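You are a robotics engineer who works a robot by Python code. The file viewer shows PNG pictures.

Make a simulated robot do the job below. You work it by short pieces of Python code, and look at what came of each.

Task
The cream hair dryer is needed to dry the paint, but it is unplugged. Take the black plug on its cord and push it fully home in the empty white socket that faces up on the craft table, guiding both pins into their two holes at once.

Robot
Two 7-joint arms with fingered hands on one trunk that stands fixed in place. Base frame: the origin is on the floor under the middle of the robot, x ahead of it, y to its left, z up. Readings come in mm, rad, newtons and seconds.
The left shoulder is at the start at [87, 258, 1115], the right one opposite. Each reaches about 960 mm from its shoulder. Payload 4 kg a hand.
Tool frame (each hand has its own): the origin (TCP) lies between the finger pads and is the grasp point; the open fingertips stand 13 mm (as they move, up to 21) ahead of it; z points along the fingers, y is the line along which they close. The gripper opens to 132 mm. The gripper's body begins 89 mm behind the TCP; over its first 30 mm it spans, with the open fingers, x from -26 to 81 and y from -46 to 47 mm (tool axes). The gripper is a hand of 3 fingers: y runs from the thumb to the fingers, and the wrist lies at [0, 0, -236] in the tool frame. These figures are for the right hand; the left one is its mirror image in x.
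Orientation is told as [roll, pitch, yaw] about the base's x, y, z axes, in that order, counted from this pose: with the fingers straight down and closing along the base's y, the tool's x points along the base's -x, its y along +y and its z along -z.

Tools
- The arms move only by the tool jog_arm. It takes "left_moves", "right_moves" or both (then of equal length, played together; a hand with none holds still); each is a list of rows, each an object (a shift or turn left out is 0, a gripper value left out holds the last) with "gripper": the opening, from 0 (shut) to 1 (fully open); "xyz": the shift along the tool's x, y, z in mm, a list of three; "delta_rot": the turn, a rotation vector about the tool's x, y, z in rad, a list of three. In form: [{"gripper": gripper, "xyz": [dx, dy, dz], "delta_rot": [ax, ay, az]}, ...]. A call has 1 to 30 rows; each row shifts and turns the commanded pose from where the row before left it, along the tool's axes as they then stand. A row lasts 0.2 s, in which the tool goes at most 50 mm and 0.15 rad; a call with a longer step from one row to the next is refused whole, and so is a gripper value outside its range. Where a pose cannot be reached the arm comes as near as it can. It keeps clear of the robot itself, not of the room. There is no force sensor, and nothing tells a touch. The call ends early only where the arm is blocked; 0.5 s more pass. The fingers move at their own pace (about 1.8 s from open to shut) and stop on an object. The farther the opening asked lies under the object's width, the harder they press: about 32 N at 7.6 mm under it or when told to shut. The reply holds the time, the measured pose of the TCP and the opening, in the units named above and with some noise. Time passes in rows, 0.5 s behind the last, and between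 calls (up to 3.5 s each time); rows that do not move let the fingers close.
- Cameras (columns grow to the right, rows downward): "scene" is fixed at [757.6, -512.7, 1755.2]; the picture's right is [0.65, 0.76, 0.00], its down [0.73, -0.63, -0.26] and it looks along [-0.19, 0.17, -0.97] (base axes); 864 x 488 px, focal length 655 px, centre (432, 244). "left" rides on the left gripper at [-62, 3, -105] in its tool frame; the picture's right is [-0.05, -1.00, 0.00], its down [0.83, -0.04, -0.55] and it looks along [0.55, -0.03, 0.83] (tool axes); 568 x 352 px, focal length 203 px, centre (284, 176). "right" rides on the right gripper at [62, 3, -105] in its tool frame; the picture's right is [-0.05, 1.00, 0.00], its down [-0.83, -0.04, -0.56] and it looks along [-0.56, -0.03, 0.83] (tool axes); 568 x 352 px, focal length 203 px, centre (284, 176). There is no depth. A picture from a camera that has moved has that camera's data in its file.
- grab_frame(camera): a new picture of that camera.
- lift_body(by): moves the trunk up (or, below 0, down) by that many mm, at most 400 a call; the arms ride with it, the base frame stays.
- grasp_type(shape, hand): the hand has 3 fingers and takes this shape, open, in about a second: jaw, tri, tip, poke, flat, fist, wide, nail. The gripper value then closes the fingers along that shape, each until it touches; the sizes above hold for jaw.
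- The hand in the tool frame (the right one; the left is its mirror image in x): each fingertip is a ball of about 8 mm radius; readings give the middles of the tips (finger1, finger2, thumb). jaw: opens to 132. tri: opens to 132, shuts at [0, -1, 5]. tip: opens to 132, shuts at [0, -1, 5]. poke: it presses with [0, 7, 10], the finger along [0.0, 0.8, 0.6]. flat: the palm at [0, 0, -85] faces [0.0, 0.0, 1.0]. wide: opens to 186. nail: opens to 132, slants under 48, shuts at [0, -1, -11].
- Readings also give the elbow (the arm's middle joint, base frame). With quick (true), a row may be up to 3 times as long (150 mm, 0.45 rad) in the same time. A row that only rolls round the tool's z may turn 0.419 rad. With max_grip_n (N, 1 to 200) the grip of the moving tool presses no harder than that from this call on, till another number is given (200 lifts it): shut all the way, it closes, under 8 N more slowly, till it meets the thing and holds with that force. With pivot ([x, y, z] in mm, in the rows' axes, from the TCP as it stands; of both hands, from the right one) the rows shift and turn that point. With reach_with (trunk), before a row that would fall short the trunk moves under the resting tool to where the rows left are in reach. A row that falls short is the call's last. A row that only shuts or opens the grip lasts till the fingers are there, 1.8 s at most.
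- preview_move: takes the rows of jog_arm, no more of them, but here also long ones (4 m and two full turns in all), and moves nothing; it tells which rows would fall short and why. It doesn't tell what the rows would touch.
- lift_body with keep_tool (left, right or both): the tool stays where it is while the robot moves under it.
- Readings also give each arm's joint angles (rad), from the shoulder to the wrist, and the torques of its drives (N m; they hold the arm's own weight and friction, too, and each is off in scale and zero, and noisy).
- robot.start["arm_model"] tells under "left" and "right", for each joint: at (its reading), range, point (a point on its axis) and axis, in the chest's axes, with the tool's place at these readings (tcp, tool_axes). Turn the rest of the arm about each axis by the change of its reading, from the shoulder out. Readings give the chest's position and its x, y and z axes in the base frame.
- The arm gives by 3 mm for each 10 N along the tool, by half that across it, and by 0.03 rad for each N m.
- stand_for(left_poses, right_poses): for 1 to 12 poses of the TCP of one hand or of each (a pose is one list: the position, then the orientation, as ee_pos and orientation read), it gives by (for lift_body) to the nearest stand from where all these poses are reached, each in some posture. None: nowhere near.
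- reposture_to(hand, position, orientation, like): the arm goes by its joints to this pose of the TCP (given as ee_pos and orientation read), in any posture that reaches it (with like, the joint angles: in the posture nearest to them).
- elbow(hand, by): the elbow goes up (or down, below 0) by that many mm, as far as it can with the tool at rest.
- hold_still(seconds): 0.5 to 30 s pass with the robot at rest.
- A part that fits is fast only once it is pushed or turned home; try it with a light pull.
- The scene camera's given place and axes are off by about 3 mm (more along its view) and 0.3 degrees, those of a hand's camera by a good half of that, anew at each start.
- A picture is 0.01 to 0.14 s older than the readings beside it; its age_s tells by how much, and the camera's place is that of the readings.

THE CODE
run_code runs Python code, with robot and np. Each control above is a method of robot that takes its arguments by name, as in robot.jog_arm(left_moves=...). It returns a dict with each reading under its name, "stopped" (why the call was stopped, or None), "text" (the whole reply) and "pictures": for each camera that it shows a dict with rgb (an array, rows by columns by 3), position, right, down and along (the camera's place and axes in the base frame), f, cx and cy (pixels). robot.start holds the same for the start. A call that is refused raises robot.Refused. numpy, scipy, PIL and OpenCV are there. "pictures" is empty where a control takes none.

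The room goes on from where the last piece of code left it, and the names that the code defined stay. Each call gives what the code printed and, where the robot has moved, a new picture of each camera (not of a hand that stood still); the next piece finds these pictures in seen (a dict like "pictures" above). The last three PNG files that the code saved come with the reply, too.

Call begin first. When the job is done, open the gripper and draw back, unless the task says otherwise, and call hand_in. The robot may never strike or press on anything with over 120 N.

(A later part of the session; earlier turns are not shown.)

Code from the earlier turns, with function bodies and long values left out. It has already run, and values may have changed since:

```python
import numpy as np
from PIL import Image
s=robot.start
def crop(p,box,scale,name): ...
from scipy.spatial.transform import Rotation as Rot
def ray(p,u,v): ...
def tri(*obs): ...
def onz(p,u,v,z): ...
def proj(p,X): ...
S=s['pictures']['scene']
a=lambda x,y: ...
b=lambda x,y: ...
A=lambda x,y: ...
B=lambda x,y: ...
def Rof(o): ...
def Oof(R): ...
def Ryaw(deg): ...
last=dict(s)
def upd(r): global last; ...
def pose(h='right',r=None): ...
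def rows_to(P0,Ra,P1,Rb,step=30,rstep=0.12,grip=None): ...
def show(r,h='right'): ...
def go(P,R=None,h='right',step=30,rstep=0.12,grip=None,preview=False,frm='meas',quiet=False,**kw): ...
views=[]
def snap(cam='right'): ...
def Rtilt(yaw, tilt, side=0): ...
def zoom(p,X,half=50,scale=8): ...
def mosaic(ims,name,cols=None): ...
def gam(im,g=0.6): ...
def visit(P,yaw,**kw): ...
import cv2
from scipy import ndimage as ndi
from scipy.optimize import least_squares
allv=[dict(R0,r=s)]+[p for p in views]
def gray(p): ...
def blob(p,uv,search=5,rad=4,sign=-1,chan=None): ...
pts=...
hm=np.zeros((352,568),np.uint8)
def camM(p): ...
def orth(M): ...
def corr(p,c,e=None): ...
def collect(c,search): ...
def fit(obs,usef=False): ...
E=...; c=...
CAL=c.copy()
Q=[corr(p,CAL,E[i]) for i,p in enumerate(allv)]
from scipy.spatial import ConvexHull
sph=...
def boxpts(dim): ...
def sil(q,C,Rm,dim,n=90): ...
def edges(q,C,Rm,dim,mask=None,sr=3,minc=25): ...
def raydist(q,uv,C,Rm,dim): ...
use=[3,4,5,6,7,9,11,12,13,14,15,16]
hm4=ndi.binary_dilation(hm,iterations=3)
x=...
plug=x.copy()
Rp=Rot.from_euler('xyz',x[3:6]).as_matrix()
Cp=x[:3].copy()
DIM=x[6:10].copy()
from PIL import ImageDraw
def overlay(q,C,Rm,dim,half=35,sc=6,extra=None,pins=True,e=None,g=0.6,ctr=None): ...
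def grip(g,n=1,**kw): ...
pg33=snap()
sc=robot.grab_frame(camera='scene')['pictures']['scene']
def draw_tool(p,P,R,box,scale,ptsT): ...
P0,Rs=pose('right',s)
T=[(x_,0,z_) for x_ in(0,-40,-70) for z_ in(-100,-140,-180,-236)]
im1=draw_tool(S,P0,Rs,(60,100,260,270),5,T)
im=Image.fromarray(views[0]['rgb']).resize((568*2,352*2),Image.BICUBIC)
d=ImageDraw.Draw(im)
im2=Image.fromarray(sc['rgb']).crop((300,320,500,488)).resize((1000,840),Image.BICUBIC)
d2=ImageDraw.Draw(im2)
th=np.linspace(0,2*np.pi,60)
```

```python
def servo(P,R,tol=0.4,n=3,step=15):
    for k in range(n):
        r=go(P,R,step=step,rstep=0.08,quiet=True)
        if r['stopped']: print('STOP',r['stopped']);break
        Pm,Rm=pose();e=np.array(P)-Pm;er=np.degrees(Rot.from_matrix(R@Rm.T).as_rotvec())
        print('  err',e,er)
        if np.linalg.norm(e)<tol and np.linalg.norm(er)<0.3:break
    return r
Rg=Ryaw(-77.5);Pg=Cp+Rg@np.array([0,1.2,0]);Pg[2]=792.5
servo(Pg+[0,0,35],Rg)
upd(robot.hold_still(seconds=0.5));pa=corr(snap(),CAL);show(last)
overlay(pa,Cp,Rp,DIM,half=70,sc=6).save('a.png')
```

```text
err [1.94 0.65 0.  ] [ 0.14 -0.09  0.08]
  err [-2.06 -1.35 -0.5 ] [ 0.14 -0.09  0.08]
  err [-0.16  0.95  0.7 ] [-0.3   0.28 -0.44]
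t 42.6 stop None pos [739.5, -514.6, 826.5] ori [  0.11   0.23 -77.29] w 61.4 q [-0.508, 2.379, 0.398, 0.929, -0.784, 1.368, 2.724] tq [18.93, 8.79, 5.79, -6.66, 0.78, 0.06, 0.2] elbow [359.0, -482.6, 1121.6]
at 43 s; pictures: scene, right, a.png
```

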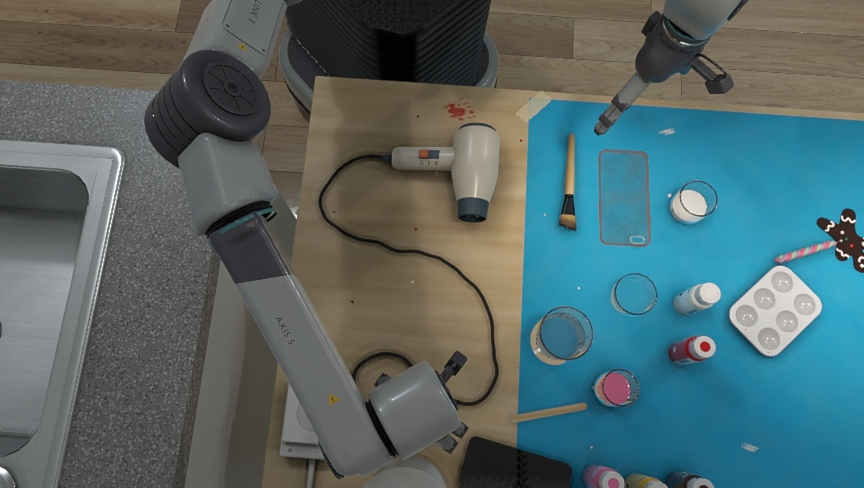

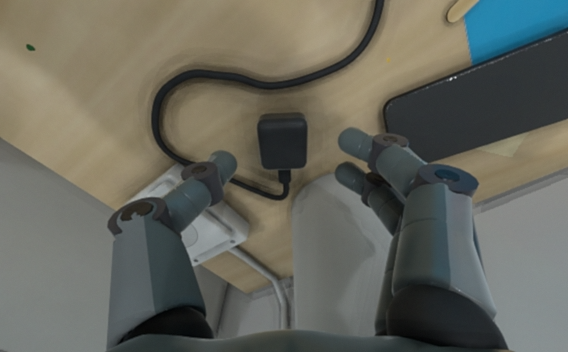

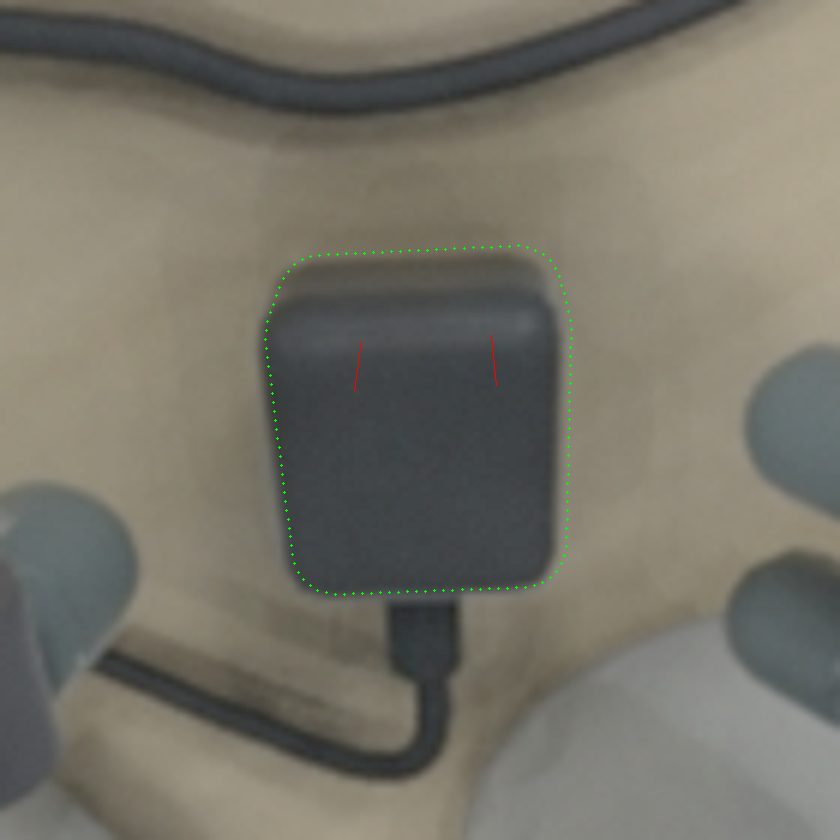

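```python
def fitplug(q,C,Rm,mask=None,free=(0,1,2,5),srs=(5,3,2),prior=None,minc=25):
    x=np.zeros(6)
    for sr in srs:
        e=edges(q,C+x[:3],Rot.from_rotvec(x[3:]).as_matrix()@Rm,DIM,mask,sr,minc)
        def res(y):
            z=np.zeros(6);z[list(free)]=y
            r=raydist(q,e,C+z[:3],Rot.from_rotvec(z[3:]).as_matrix()@Rm,DIM)-plug[10]
            return r if prior is None else np.r_[r,0.5*z/prior]
        o=least_squares(res,x[list(free)],loss='soft_l1',f_scale=0.3,x_scale=np.array([1,1,1,.03,.03,.03])[list(free)]);x[list(free)]=o.x
    return C+x[:3],Rot.from_rotvec(x[3:]).as_matrix()@Rm,x,e,np.median(np.abs(o.fun))
for k in range(6):
    upd(robot.hold_still(seconds=0.5));q=corr(snap(),CAL)
    C,Rm,x,e,m=fitplug(q,Cp,Rp,free=(0,1,5))
    print(last['right_ee_pos'],np.degrees(last['right_orientation']),last['chest position'],views[-1]['position'],x[:2],np.degrees(x[5]).round(2),e.mean(0))
```

```text
[739.6, -514.6, 826.6] [  0.11   0.23 -77.29] [111.6, -1.8, 1003.5] [ 728.5 -453.4  931.7] [-0.92 -0.89] 0.01 [283.13 141.42]
[739.6, -514.6, 826.6] [  0.11   0.23 -77.29] [111.6, -1.8, 1003.5] [ 728.5 -453.3  931.7] [-0.93 -0.8 ] 0.02 [282.8  140.36]
[739.6, -514.6, 826.6] [  0.11   0.23 -77.29] [111.6, -1.8, 1003.5] [ 728.5 -453.3  931.7] [-0.92 -0.79] -0.02 [282.85 139.07]
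[739.6, -514.6, 826.6] [  0.11   0.23 -77.29] [111.6, -1.8, 1003.5] [ 728.5 -453.3  931.7] [-0.93 -0.78] 0.02 [282.88 141.18]
[739.5, -514.6, 826.6] [  0.11   0.23 -77.29] [111.6, -1.8, 1003.5] [ 728.5 -453.4  931.7] [-0.92 -0.88] 0.01 [282.81 140.35]
[739.6, -514.6, 826.6] [  0.11   0.23 -77.29] [111.6, -1.8, 1003.5] [ 728.5 -453.4  931.7] [-0.9  -0.88] 0.01 [282.83 139.81]
at 46 s; pictures: scene
```

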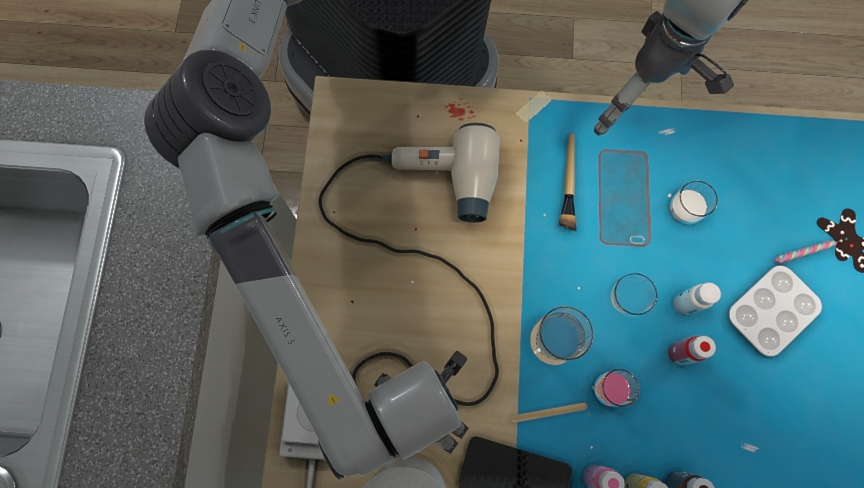

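```python
cp=[];cm=[]
for p in views[3:]:
    P,R=pose('right',p['r']);cp.append(R.T@(p['position']-P));cm.append(R.T@camM(p))
print(np.mean(cp,0),np.std(cp,0));CM=orth(np.mean(cm,0));CPt=np.mean(cp,0);print(CM.T.round(4))
def toolcam(p):
    q=dict(p);q['position']=CPt.copy();q['right'],q['down'],q['along']=CM.T
    return corr(q,CAL)
def plug_in_tool():
    q=corr(snap(),CAL);C,Rm,x,e,m=fitplug(q,Cp,Rp,free=(0,1,2,5),srs=(6,4,2));P,R=pose()
    print('plug world',C,'in tool',R.T@(C-P),'yaw diff',np.degrees(x[5]),'res',m,len(e));return q,C,Rm
q,C,Rm=plug_in_tool()
def rel(xyz=(0,0,0),rot=(0,0,0),n=1,grip=None,pad=0,quiet=False,**kw):
    row={'xyz':[float(v)/n for v in xyz],'delta_rot':[float(v)/n for v in rot]}
    if grip is not None: row['gripper']=grip
    r=upd(robot.jog_arm(right_moves=[row]*n+[{}]*pad,**kw))
    if not quiet: show(r)
    return r
P,R=pose();t=R.T@(C-P)
rel((t[0],t[1]+1.2,17),n=3,pad=2)
q,C,Rm=plug_in_tool()
```

```text
[  62.4     4.17 -104.62] [1.04 1.03 0.4 ]
[[-0.05  1.   -0.  ]
 [-0.83 -0.04 -0.56]
 [-0.55 -0.03  0.83]]
plug world [ 737.37 -515.11  788.9 ] in tool [-0.15 -2.36 37.69] yaw diff 0.05455088259883173 res 0.08068371372493599 103
t 46.7 stop None pos [736.7, -514.4, 810.3] ori [  0.11   0.23 -77.29] w 61.4 q [-0.522, 2.368, 0.391, 0.949, -0.784, 1.333, 2.728] tq [19.41, 7.73, 5.62, -5.93, 0.75, 0.03, 0.17] elbow [362.0, -487.0, 1116.3]
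plug world [ 738.07 -513.39  788.26] in tool [ 0.6   1.51 22.04] yaw diff -0.014421086208893465 res 0.1432000613153696 119
at 47 s; pictures: scene, right
```

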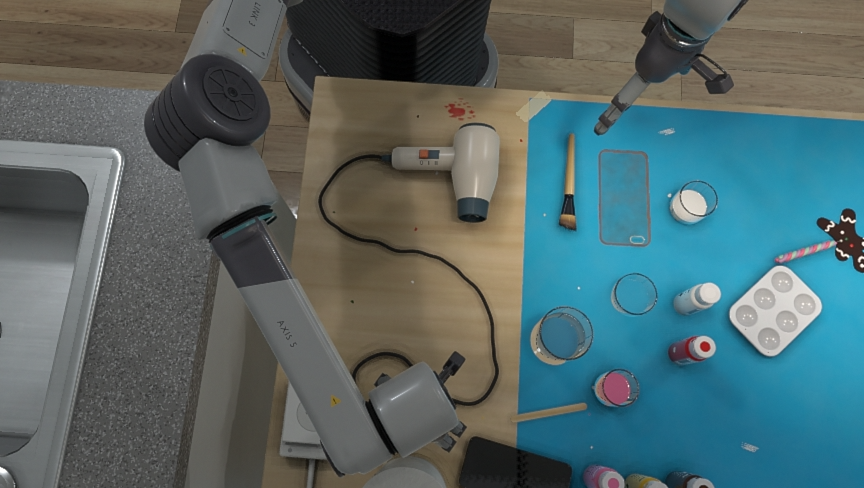

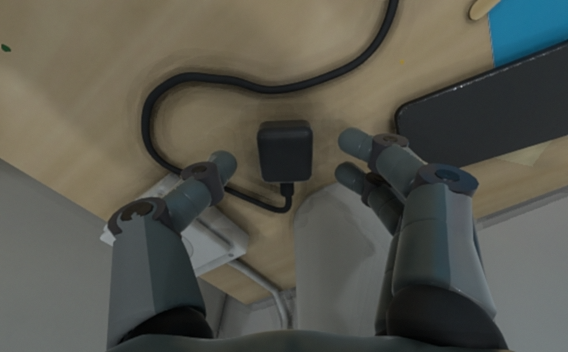

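```python
print(np.array(cp))
for k in range(4):
    upd(robot.hold_still(seconds=0.5));print(last['right_ee_pos'],last['chest position']);q,C,Rm=plug_in_tool()
```

```text
[[  61.37    4.83 -105.66]
 [  62.7     5.19 -104.58]
 [  60.22    4.88 -104.54]
 [  59.9     5.37 -103.75]
 [  60.89    5.29 -104.78]
 [  62.78    5.14 -104.68]
 [  63.21    5.57 -104.79]
 [  62.77    3.7  -104.04]
 [  62.41    4.94 -104.48]
 [  64.68    4.4  -103.81]
 [  62.74    5.5  -104.65]
 [  63.52    4.04 -104.14]
 [  61.95    4.75 -104.48]
 [  61.95    4.75 -104.48]
 [  63.57    3.3  -104.83]
 [  62.56    2.84 -104.85]
 [  62.56    2.84 -104.85]
 [  62.66    2.87 -104.84]
 [  62.66    2.87 -104.84]
 [  62.66    2.87 -104.84]
 [  62.54    2.94 -104.85]
 [  62.56    2.84 -104.85]]
[736.7, -514.4, 810.4] [111.6, -1.8, 1003.5]
plug world [ 738.1  -513.41  788.32] in tool [ 0.57  1.54 22.09] yaw diff -0.04236115930147291 res 0.1657862641115272 103
[736.7, -514.4, 810.4] [111.6, -1.8, 1003.5]
plug world [ 738.11 -513.42  788.27] in tool [ 0.56  1.55 22.14] yaw diff -0.004779972981381162 res 0.13554520882442866 116
[736.7, -514.4, 810.4] [111.6, -1.8, 1003.5]
plug world [ 738.1  -513.42  788.29] in tool [ 0.56  1.54 22.12] yaw diff -0.018980969968679103 res 0.16428594373458816 107
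[736.8, -514.4, 810.4] [111.6, -1.8, 1003.5]
plug world [ 738.1  -513.34  788.3 ] in tool [ 0.66  1.46 22.11] yaw diff -0.07809061342816435 res 0.15059285491249116 109
at 49 s; pictures: scene
```

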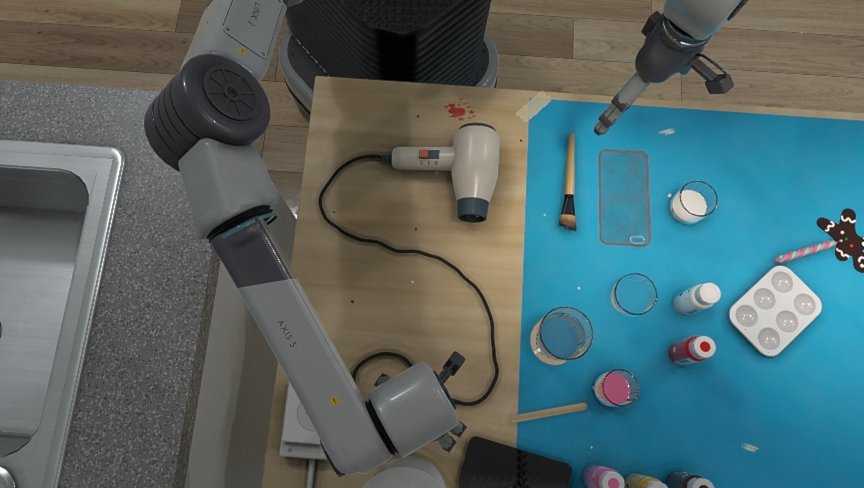

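```python
CPt=np.array([62.2,3.2,-104.8])
def toolpose(p):
    # tool pose in the world implied by the picture's (uncorrected) camera data
    R=orth(camM(p))@CM.T;return p['position']-R@CPt,R
def plug_in_tool():
    p=snap();q=corr(p,CAL);C,Rm,x,e,m=fitplug(q,Cp,Rp,free=(0,1,2,5),srs=(6,4,2));P,R=toolpose(p)
    print('plug world',C,'in tool',R.T@(C-P),'yaw diff',np.degrees(x[5]),'res',m,len(e),'tool',P,np.degrees(Oof(R)));return q,C,Rm,R.T@(C-P)
q,C,Rm,t=plug_in_tool()
for p in views[3:18]+views[-1:]:
    P,R=toolpose(p);P2,R2=pose('right',p['r']);print(P2-P,np.degrees(Rot.from_matrix(R2@R.T).as_rotvec()),np.degrees(Oof(R)))
qt=toolcam(views[-1])
im=gam(Image.fromarray(qt['rgb']).crop((180,100,400,220)).resize((220*6,120*6),Image.BICUBIC));d=ImageDraw.Draw(im)
for f in last['right_fingertips']:
    uv=proj(qt,np.array(f)+8*sph);H=ConvexHull(uv)
    for u,v in uv[H.vertices]: u=(u-180)*6;v=(v-100)*6;d.ellipse([u-1,v-1,u+1,v+1],fill=(255,0,0))
im.save('a.png')
```

```text
plug world [ 738.1  -513.36  788.26] in tool [-0.51 -0.35 20.75] yaw diff -0.05815870894063591 res 0.14980455226019662 114 tool [ 738.33 -512.89  809.01] [  0.08   0.26 -77.35]
[-1.3  -1.03 -1.02] [0.19 0.12 0.08] [ -0.39  -0.09 -10.17]
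[ 0.35 -1.96  0.73] [ 0.01 -0.12  0.01] [ -1.27 -35.75  -0.06]
[-2.5  -0.99  0.25] [-0.03  0.02 -0.04] [  0.03   0.04 -20.01]
[-1.67 -2.49  1.07] [ 0.12  0.   -0.01] [-0.   -0.03 14.97]
[-1.8  -1.79  0.05] [ 0.02 -0.03 -0.13] [ -0.2   -0.04 -14.77]
[-0.66 -1.84  0.26] [-0.08 -0.11  0.14] [ -0.08   0.25 -45.06]
[-0.86 -2.18 -0.05] [ 0.09 -0.03  0.05] [ -0.03  -0.04 -44.97]
[-0.66 -0.79  0.79] [-0.04  0.1  -0.13] [ -0.06  -0.1  -74.99]
[-1.1  -0.95  0.34] [ 0.   -0.07  0.19] [  0.17   0.03 -60.18]
[-0.66 -2.68  0.95] [0.01 0.12 0.06] [  0.05   0.14 -74.89]
[-2.05 -1.14  0.18] [-0.03 -0.01  0.02] [ -0.    -0.2  -75.42]
[-0.59 -1.55  0.71] [-0.05  0.04  0.  ] [  0.04   0.09 -77.58]
[-1.29 -0.94  0.32] [-0.02  0.02  0.01] [  0.31   0.   -45.16]
[-1.29 -0.92  0.31] [-0.01  0.02  0.02] [  0.31  -0.01 -45.17]
[ 0.36 -1.38 -0.  ] [-0.02 -0.03  0.09] [ -0.03  -0.09 -77.67]
[-1.53 -1.51  1.39] [-0.03 -0.04  0.06] [  0.08   0.26 -77.35]
at 49 s; pictures: a.png
```

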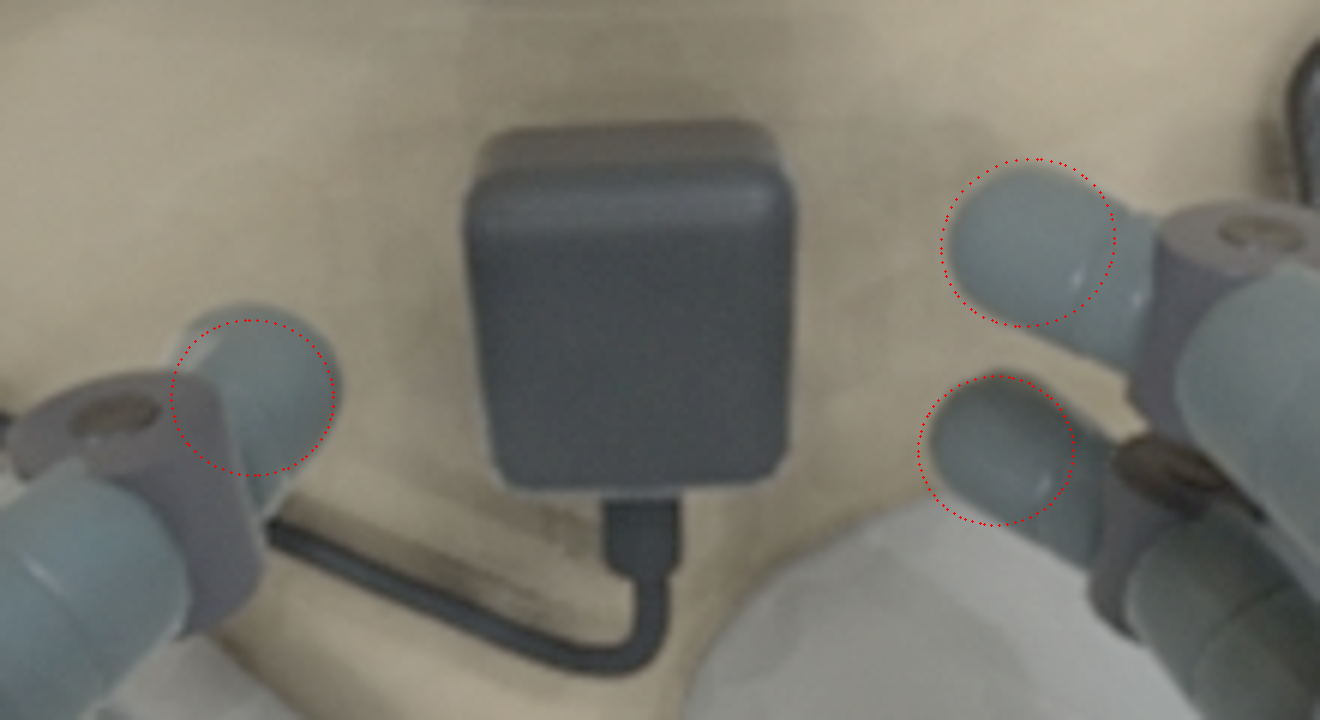

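```python
rel((-0.3,0,17.3),n=4,pad=1)
q,C,Rm,t=plug_in_tool()
grip(45/132)
q,C,Rm,t=plug_in_tool()
overlay(q,C,Rm,DIM,half=70,sc=6).save('a.png')
```

```text
t 49.9 stop None pos [737.1, -515.6, 791.8] ori [  0.11   0.23 -77.29] w 61.4 q [-0.543, 2.363, 0.386, 0.963, -0.784, 1.302, 2.73] tq [18.73, 7.61, 6.04, -6.2, 0.76, 0.02, 0.2] elbow [365.2, -488.6, 1111.0]
plug world [ 738.45 -515.32  788.8 ] in tool [-0.52  0.72  3.61] yaw diff -0.08248078257308897 res 0.20145783493723318 109 tool [ 737.64 -514.98  792.41] [  0.04   0.27 -77.29]
None 43.3 [[12.3, 30.5, 4.5], [-11.6, 30.5, 6.3], [0.4, -31.1, 4.5]] [737.2, -515.6, 792.1]
plug world [ 739.05 -515.33  788.99] in tool [-0.54  1.16  3.62] yaw diff -0.41394241532845494 res 0.27614716714233845 96 tool [ 737.79 -515.07  792.61] [  0.08   0.27 -77.3 ]
at 51 s; pictures: scene, right, a.png
```

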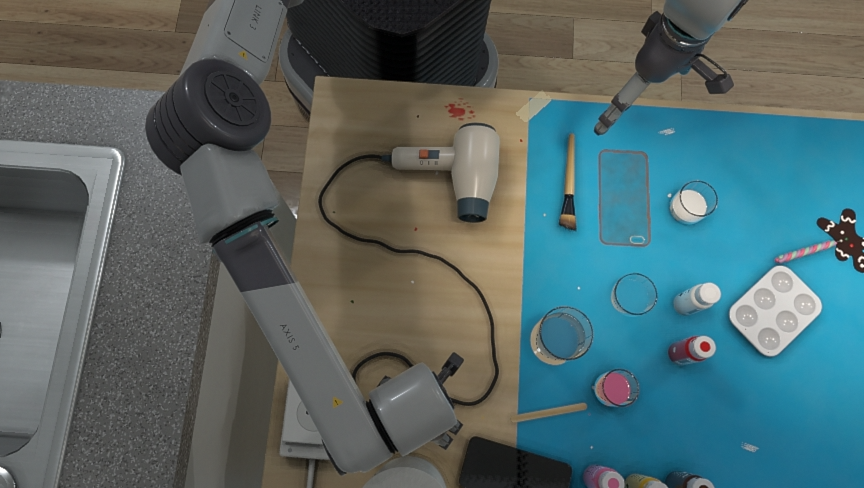

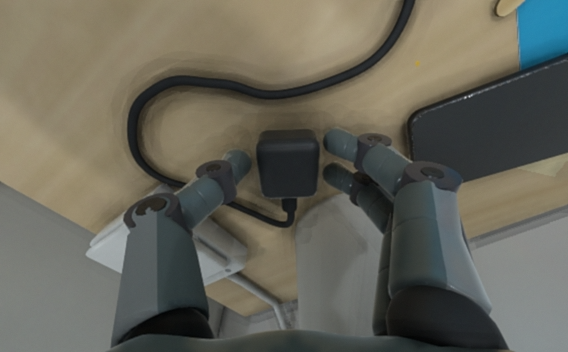

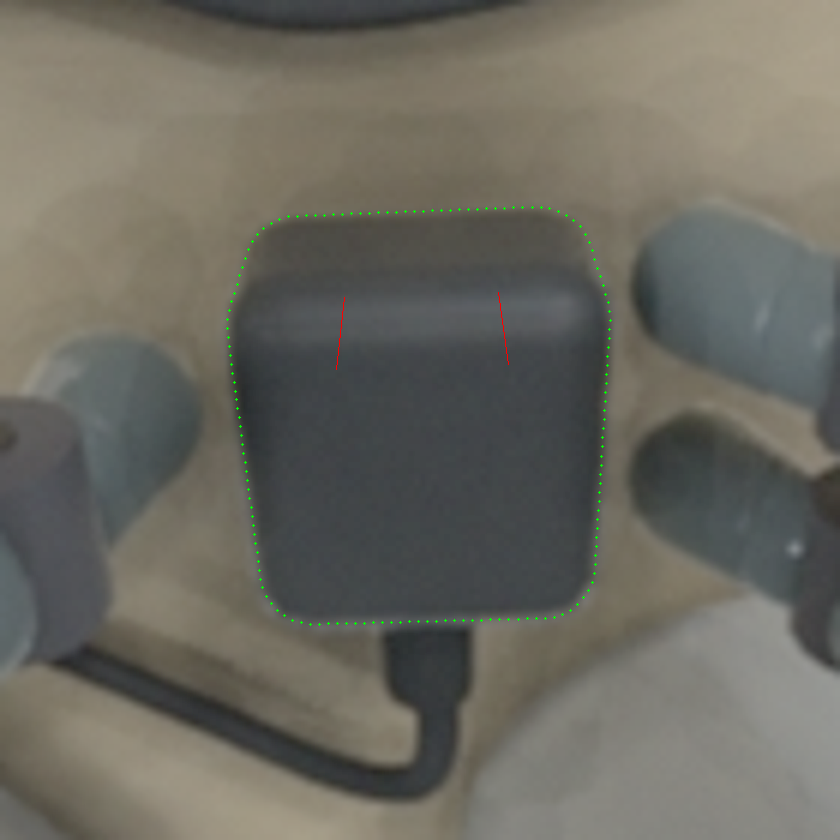

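```python
pre=(q,C,Rm)
grip(0,max_grip_n=5)
upd(robot.hold_still(seconds=0.8));print(last['right_width'],last['right_fingertips'])
def held(C0,R0_,free=(0,1,2,3,4,5),prior=np.array([5,5,5,.2,.2,.2]),srs=(5,3,2,2),name='a.png'):
    p=snap();qt=toolcam(p)
    mask=np.zeros((352,568),np.uint8)
    for f in last['right_fingertips']:
        f=np.array(f)+[0.5,0.8,0];sg=np.sign(f[1])
        W=np.vstack([f+9.5*sph,f+[0,sg*25,-20]+12*sph]);uv=proj(qt,W);H=ConvexHull(uv)
        cv2.fillPoly(mask,[np.round(uv[H.vertices]).astype(np.int32)],1)
    C,Rm,x,e,m=fitplug(qt,C0,R0_,mask,free=free,srs=srs,prior=prior,minc=18)
    tilt=np.degrees(Rot.from_matrix(Rm@Rnom.T).as_rotvec())
    print('plug in tool',C,'rot',tilt,'pin mid tip',C+Rm@[0,0,-DIM[2]-19],'res',round(m,2),len(e))
    if name: overlay(qt,C,Rm,DIM,half=70,sc=6,e=e).save(name)
    return p,C,Rm
Rnom=np.array([[0,1,0],[1,0,0],[0,0,-1.]]) # plug axes in tool frame
p,Ct,Rt=held(np.array([-0.5,0.5,3.6]),Rnom)
```

```text
None 33.1 [[12.0, 25.6, 5.0], [-12.2, 24.7, 5.3], [-0.5, -24.3, 4.0]] [737.3, -515.7, 791.8]
32.4 [[12.0, 25.6, 5.0], [-12.2, 24.7, 5.3], [-0.5, -24.3, 4.0]]
plug in tool [-0.69  1.2   3.35] rot [-0.55  6.35  0.63] pin mid tip [ 2.71  1.51 34.  ] res 0.11 87
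at 53 s; pictures: scene, right, a.png
```

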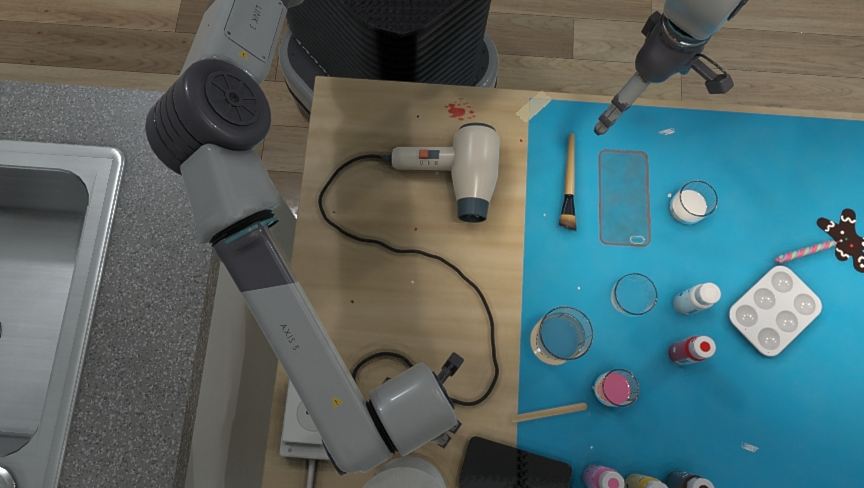

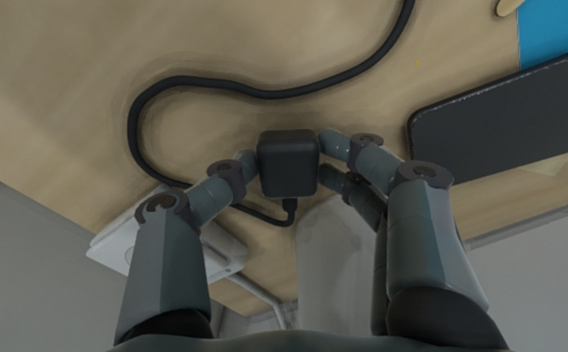

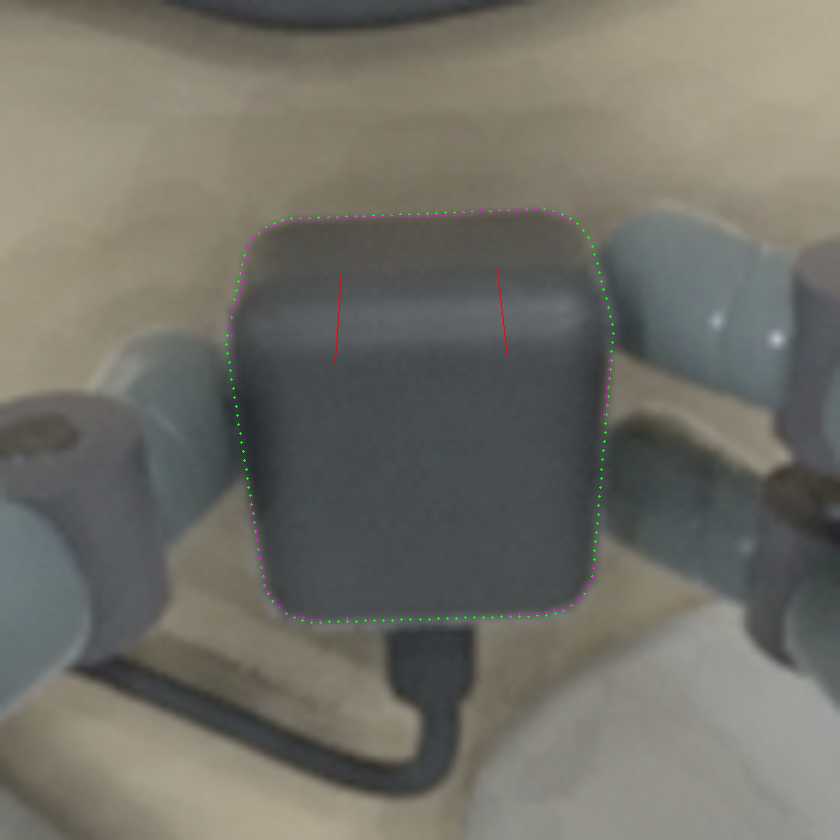

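```python
pre_p=views[-2];g5=views[-1]
grip(0,max_grip_n=15);upd(robot.hold_still(seconds=0.5))
grip(0,max_grip_n=200);upd(robot.hold_still(seconds=1.0));print(last['right_width'],last['right_fingertips'])
g30=snap()
def cr(p,box=(240,115,340,235),sc=5,g=0.5):
    return gam(Image.fromarray(p['rgb']).crop(box).resize(((box[2]-box[0])*sc,(box[3]-box[1])*sc),Image.BICUBIC),g)
mosaic([cr(pre_p),cr(g5),cr(g30)],'a.png')
def prof(p):
    g=gray(p);return g[120:215,280:298].mean(1)
import matplotlib;matplotlib.use('Agg');import matplotlib.pyplot as plt
```

```text
None 30.7 [[12.0, 25.6, 5.0], [-12.2, 24.7, 5.3], [-0.5, -22.8, 3.9]] [737.3, -515.6, 792.0]
None 31.2 [[11.3, 24.1, 5.4], [-11.6, 24.0, 5.0], [0.7, -22.0, 4.6]] [737.2, -515.6, 792.0]
31.1 [[11.3, 24.1, 5.4], [-11.6, 24.0, 5.0], [0.7, -22.0, 4.6]]
Traceback (most recent call last):
  File "code26", line 11, in <module>
    import matplotlib;matplotlib.use('Agg');import matplotlib.pyplot as plt
    ^^^^^^^^^^^^^^^^^
ModuleNotFoundError: No module named 'matplotlib'
at 56 s; pictures: scene, a.png
```

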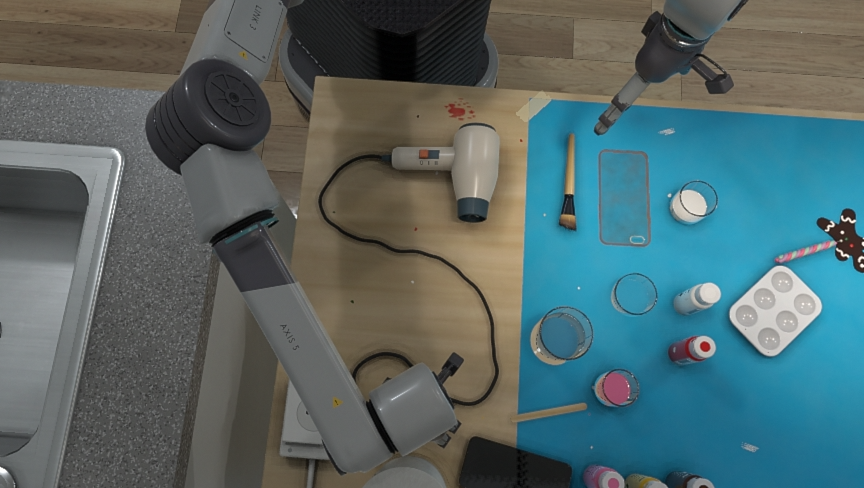

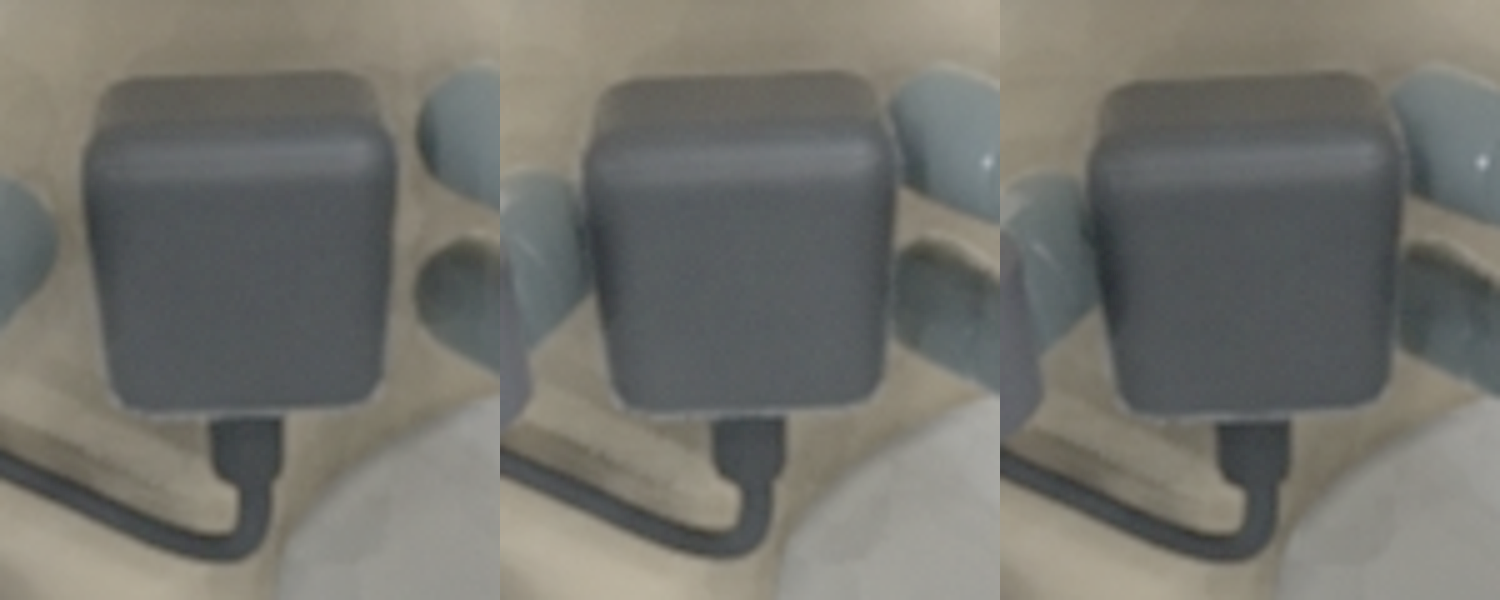

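```python
rel((0,0,-70),n=8,pad=1)
p,Ct,Rt=held(np.array([-0.5,1.2,3.6]),Rnom,free=(0,1,2,5),name='b.png')
mosaic([cr(pre_p),cr(g30),cr(p)],'a.png')
```

```text
t 58.0 stop None pos [738.5, -517.7, 862.4] ori [  0.11   0.23 -77.29] w 31.0 q [-0.456, 2.398, 0.384, 0.895, -0.766, 1.433, 2.709] tq [18.67, 9.55, 6.12, -7.17, 0.88, 0.16, 0.15] elbow [357.8, -481.7, 1132.1]
plug in tool [-0.68  1.62  3.07] rot [0.   0.   0.07] pin mid tip [-0.68  1.62 33.92] res 0.1 88
at 58 s; pictures: scene, right, b.png, a.png
```

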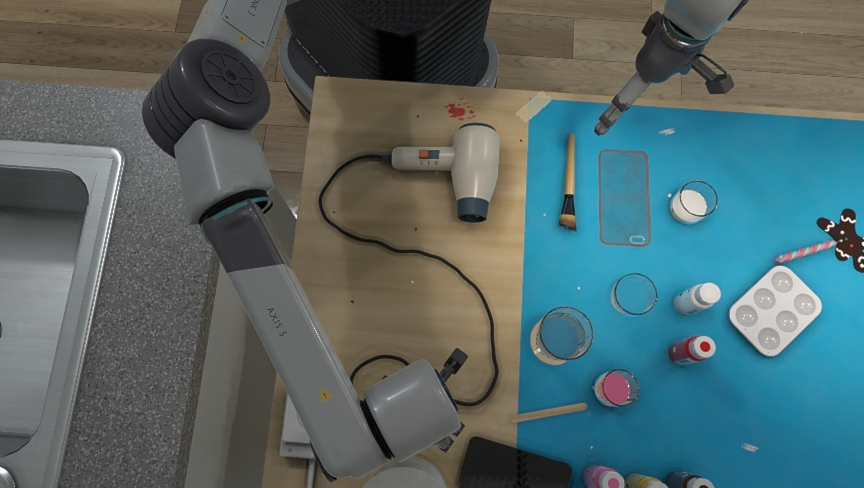

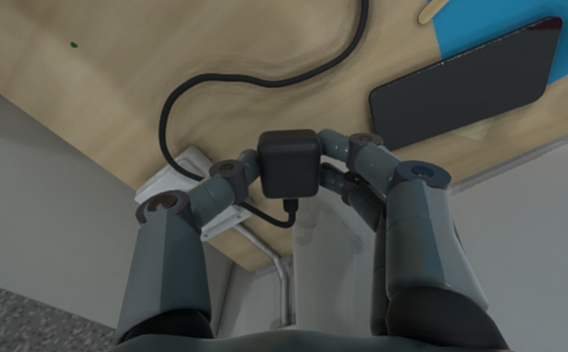

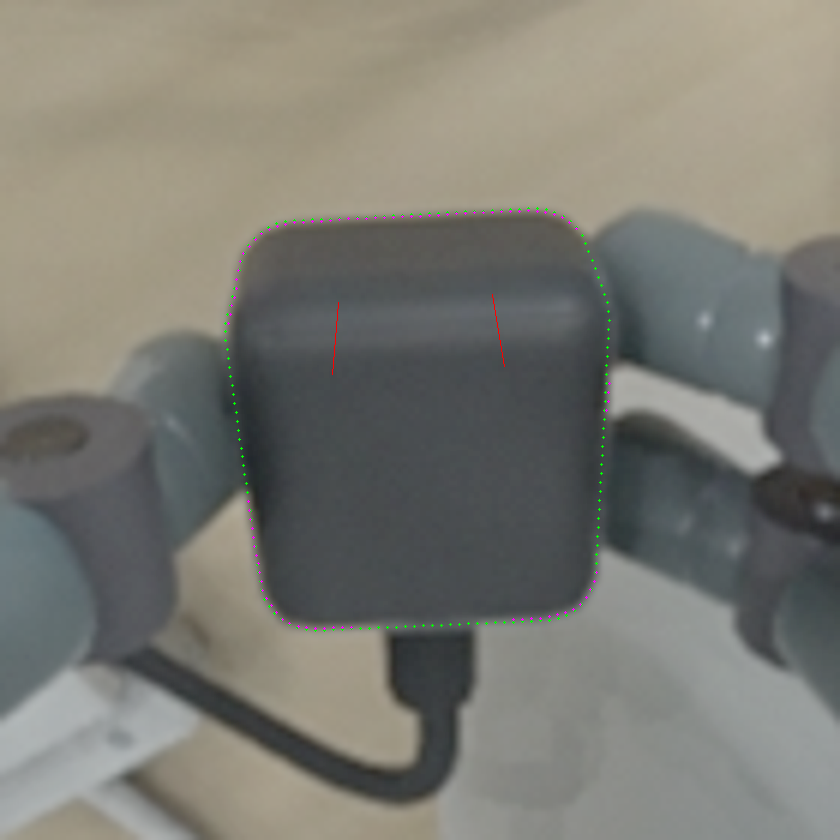

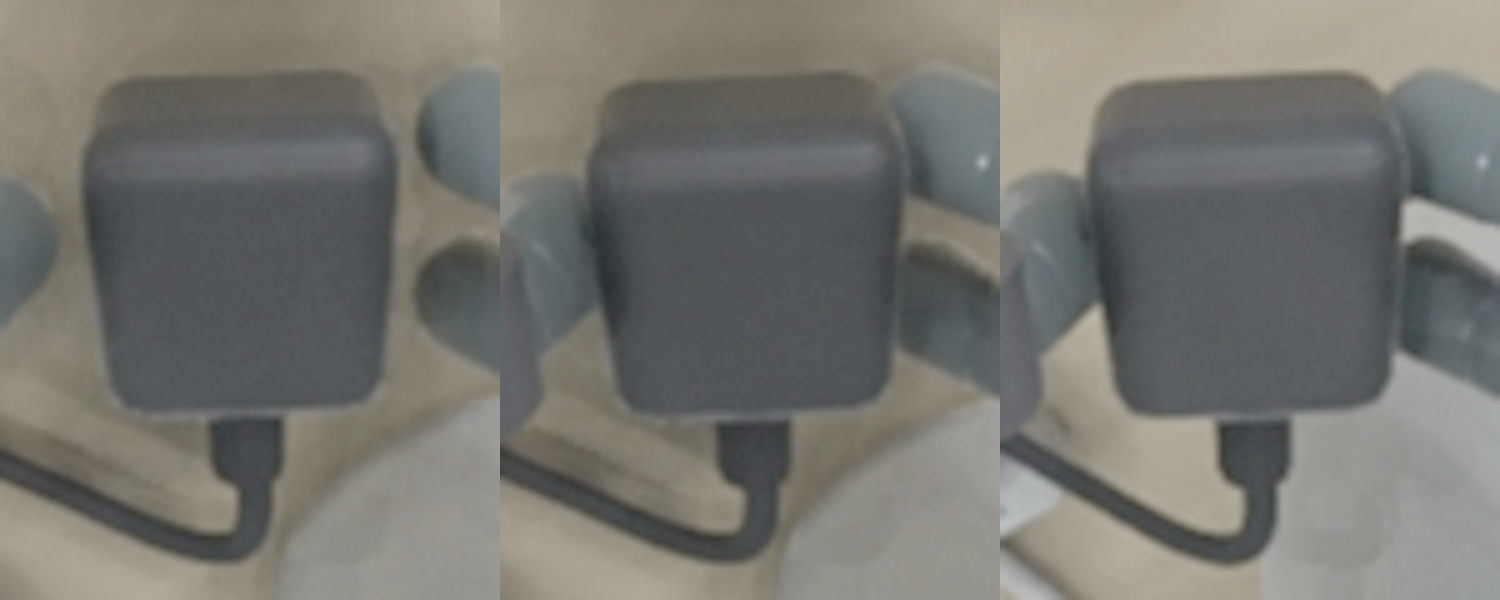

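```python
def cur():
    p=snap();return toolpose(p)
def goc(P,R,step=12,rstep=0.06,**kw):
    P0,Ra=cur();rows=rows_to(P0,Ra,np.array(P,float),R,step,rstep)+[{}]
    r=upd(robot.jog_arm(right_moves=rows,**kw));show(r);return r
goc([695,-535,868],Ryaw(-70))
pA=snap()
goc([660,-595,868],Ryaw(-45.1))
mosaic([Image.fromarray(pA['rgb'])],'a.png')
```

```text
t 59.7 stop None pos [693.0, -536.4, 866.9] ori [  0.17   0.23 -69.96] w 31.0 q [-0.326, 2.257, 0.387, 1.068, -0.909, 1.436, 2.627] tq [16.14, 11.86, 7.17, -5.5, 0.92, 0.21, 0.2] elbow [310.8, -515.6, 1138.8]
t 61.9 stop None pos [659.6, -595.2, 869.5] ori [ -0.23  -0.23 -44.69] w 31.0 q [-0.25, 2.143, 0.361, 1.058, -1.005, 1.478, 2.105] tq [14.25, 14.79, 7.58, -5.29, 0.87, 0.14, 0.26] elbow [279.0, -538.9, 1130.1]
at 62 s; pictures: scene, right, a.png
```

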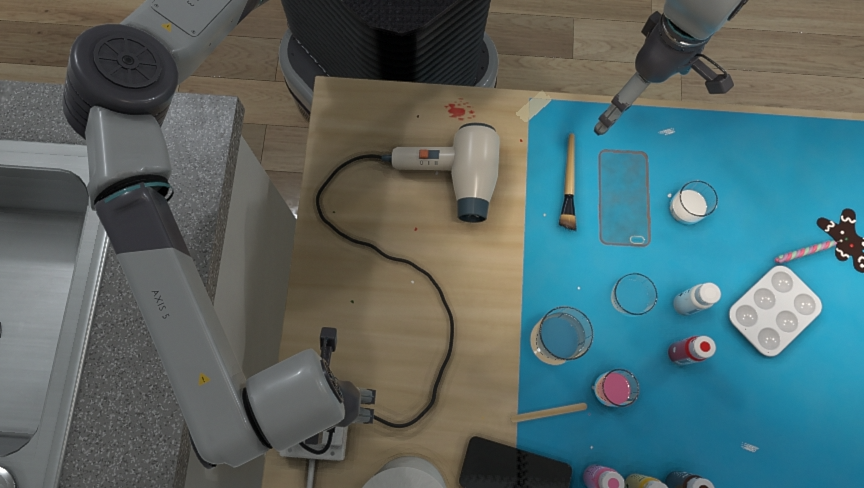

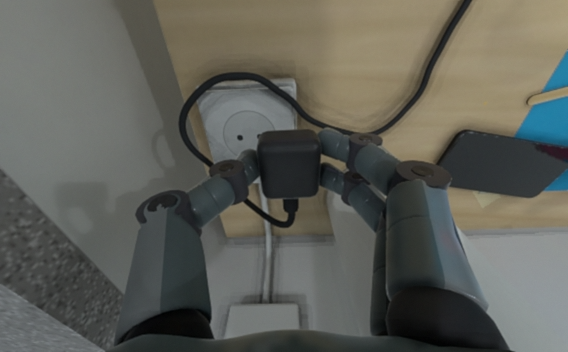

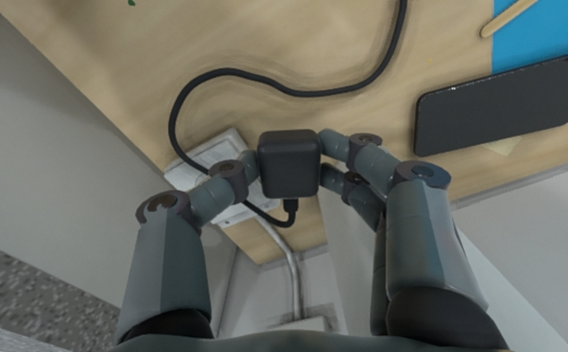

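```python
HM=(pts['h1']+pts['h2'])/2
Rs_=Ryaw(-45.1)
tipT=np.array([-0.68,1.62,33.9])
Pins=HM-Rs_@tipT;print(Pins)
goc([Pins[0],Pins[1],868],Rs_,step=8)
p=snap();cr(p,(150,40,420,260),4,0.8).save('a.png')
```

```text
[ 642.88 -628.29  826.33]
t 63.4 stop None pos [642.2, -630.6, 867.9] ori [ -0.23  -0.11 -45.03] w 31.3 q [-0.218, 2.096, 0.328, 1.019, -1.026, 1.497, 2.035] tq [14.45, 15.09, 7.38, -4.5, 0.7, 0.19, 0.23] elbow [269.2, -545.1, 1119.2]
at 63 s; pictures: scene, right, a.png
```

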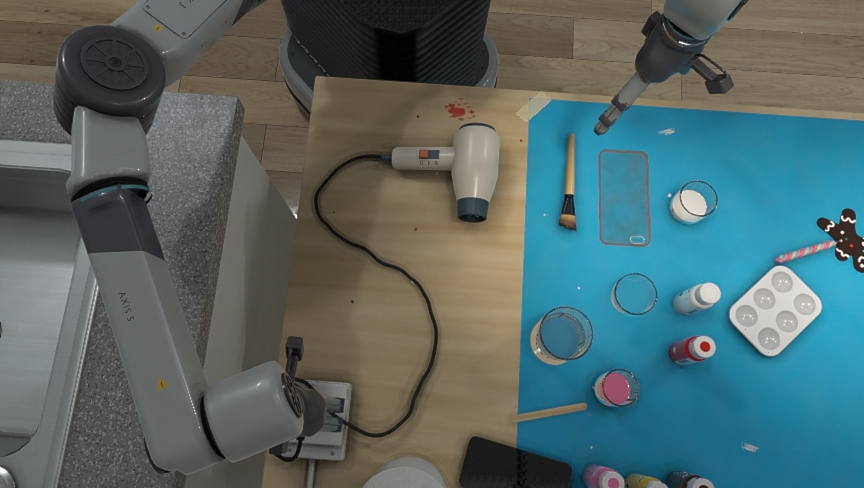

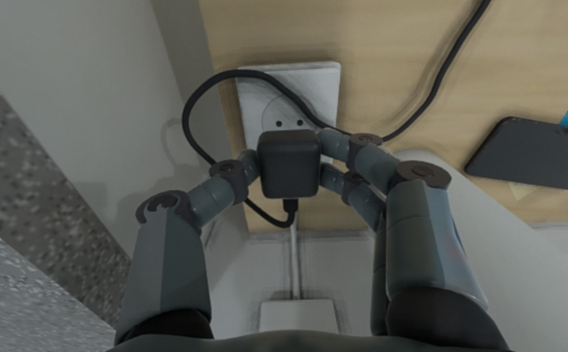

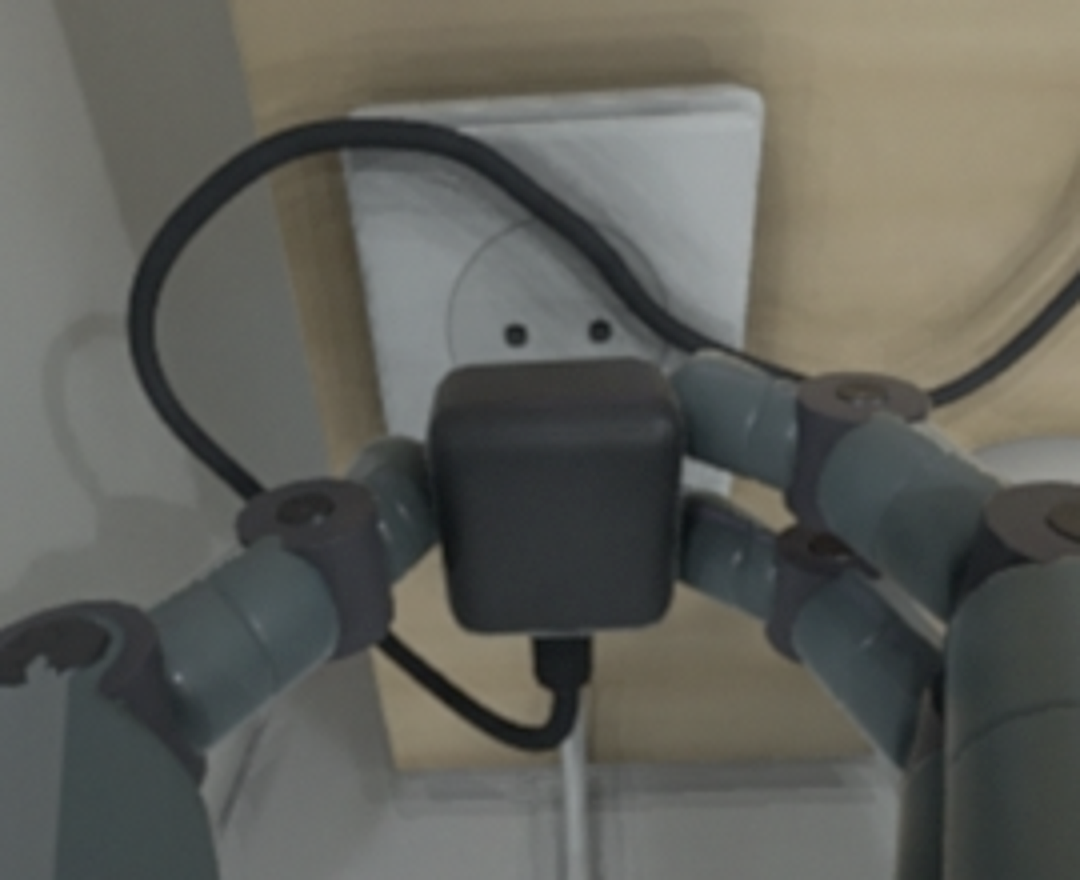

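```python
goc(np.r_[Pins[:2],868]+Rs_@[85,0,0],Rs_,step=10)
pA=snap()
goc(np.r_[Pins[:2],822]+Rs_@[95,0,0],Rs_,step=8)
mosaic([Image.fromarray(pA['rgb'])],'a.png')
```

```text
t 65.8 stop None pos [582.3, -567.6, 869.1] ori [  0.29   0.11 -45.03] w 31.3 q [0.143, 1.909, 0.23, 1.417, -1.237, 1.566, 2.288] tq [11.14, 18.27, 9.49, -2.94, 0.9, 0.15, 0.22] elbow [202.9, -576.5, 1100.4]
t 67.3 stop None pos [575.0, -562.7, 821.6] ori [  0.23   0.23 -45.44] w 31.3 q [0.154, 1.847, 0.178, 1.484, -1.293, 1.503, 2.327] tq [10.58, 17.42, 9.47, -2.63, 0.74, 0.18, 0.24] elbow [196.8, -581.4, 1080.0]
at 67 s; pictures: scene, right, a.png
```

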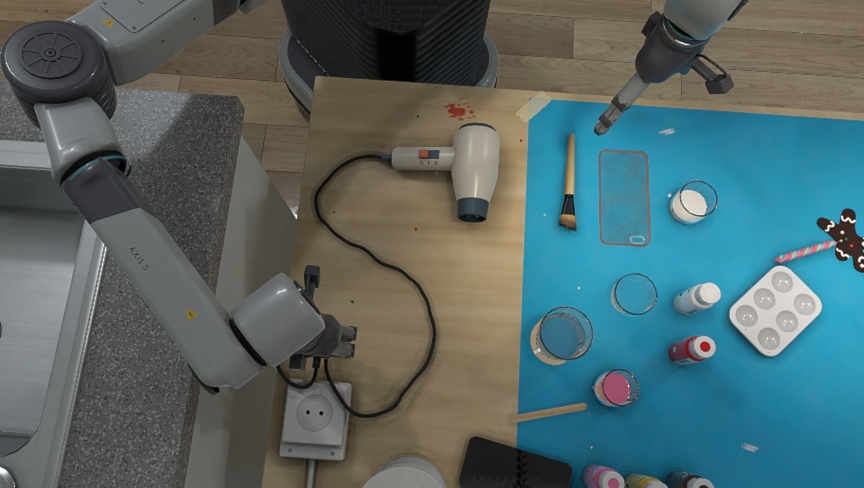

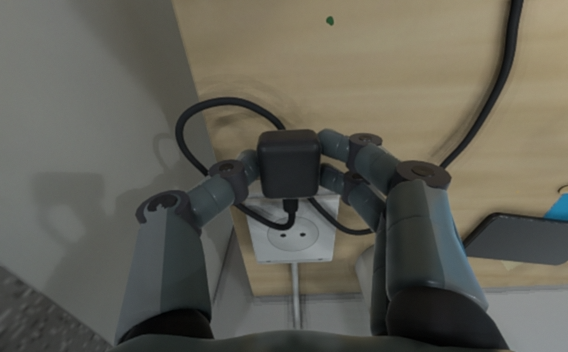

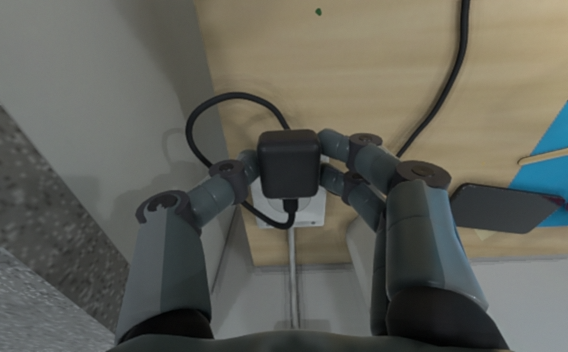

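```python
goc(np.r_[Pins[:2],830]+Rs_@[135,10,0],Rs_,step=8)
pA=robot.grab_frame(camera='scene')['pictures']['scene']
assert last['right_elbow'][2]>1040
goc(np.r_[Pins[:2],830]+Rs_@[175,20,0],Rs_,step=8)
mosaic([cr(pA,(240,240,480,488),3,0.9)],'a.png')
```

```text
t 69.6 stop None pos [552.9, -527.9, 829.5] ori [ -0.06   0.23 -44.81] w 31.3 q [0.305, 1.765, 0.14, 1.627, -1.377, 1.592, 2.436] tq [8.9, 17.59, 9.84, -2.23, 0.96, 0.05, 0.16] elbow [180.0, -592.7, 1057.4]
t 71.9 stop None pos [531.2, -490.2, 830.1] ori [ -0.11  -0.11 -45.26] w 31.3 q [0.464, 1.676, 0.068, 1.768, -1.449, 1.667, 2.566] tq [9.19, 17.56, 10.11, -1.39, 0.89, 0.17, 0.17] elbow [171.1, -596.1, 1031.2]
at 72 s; pictures: scene, right, a.png
```

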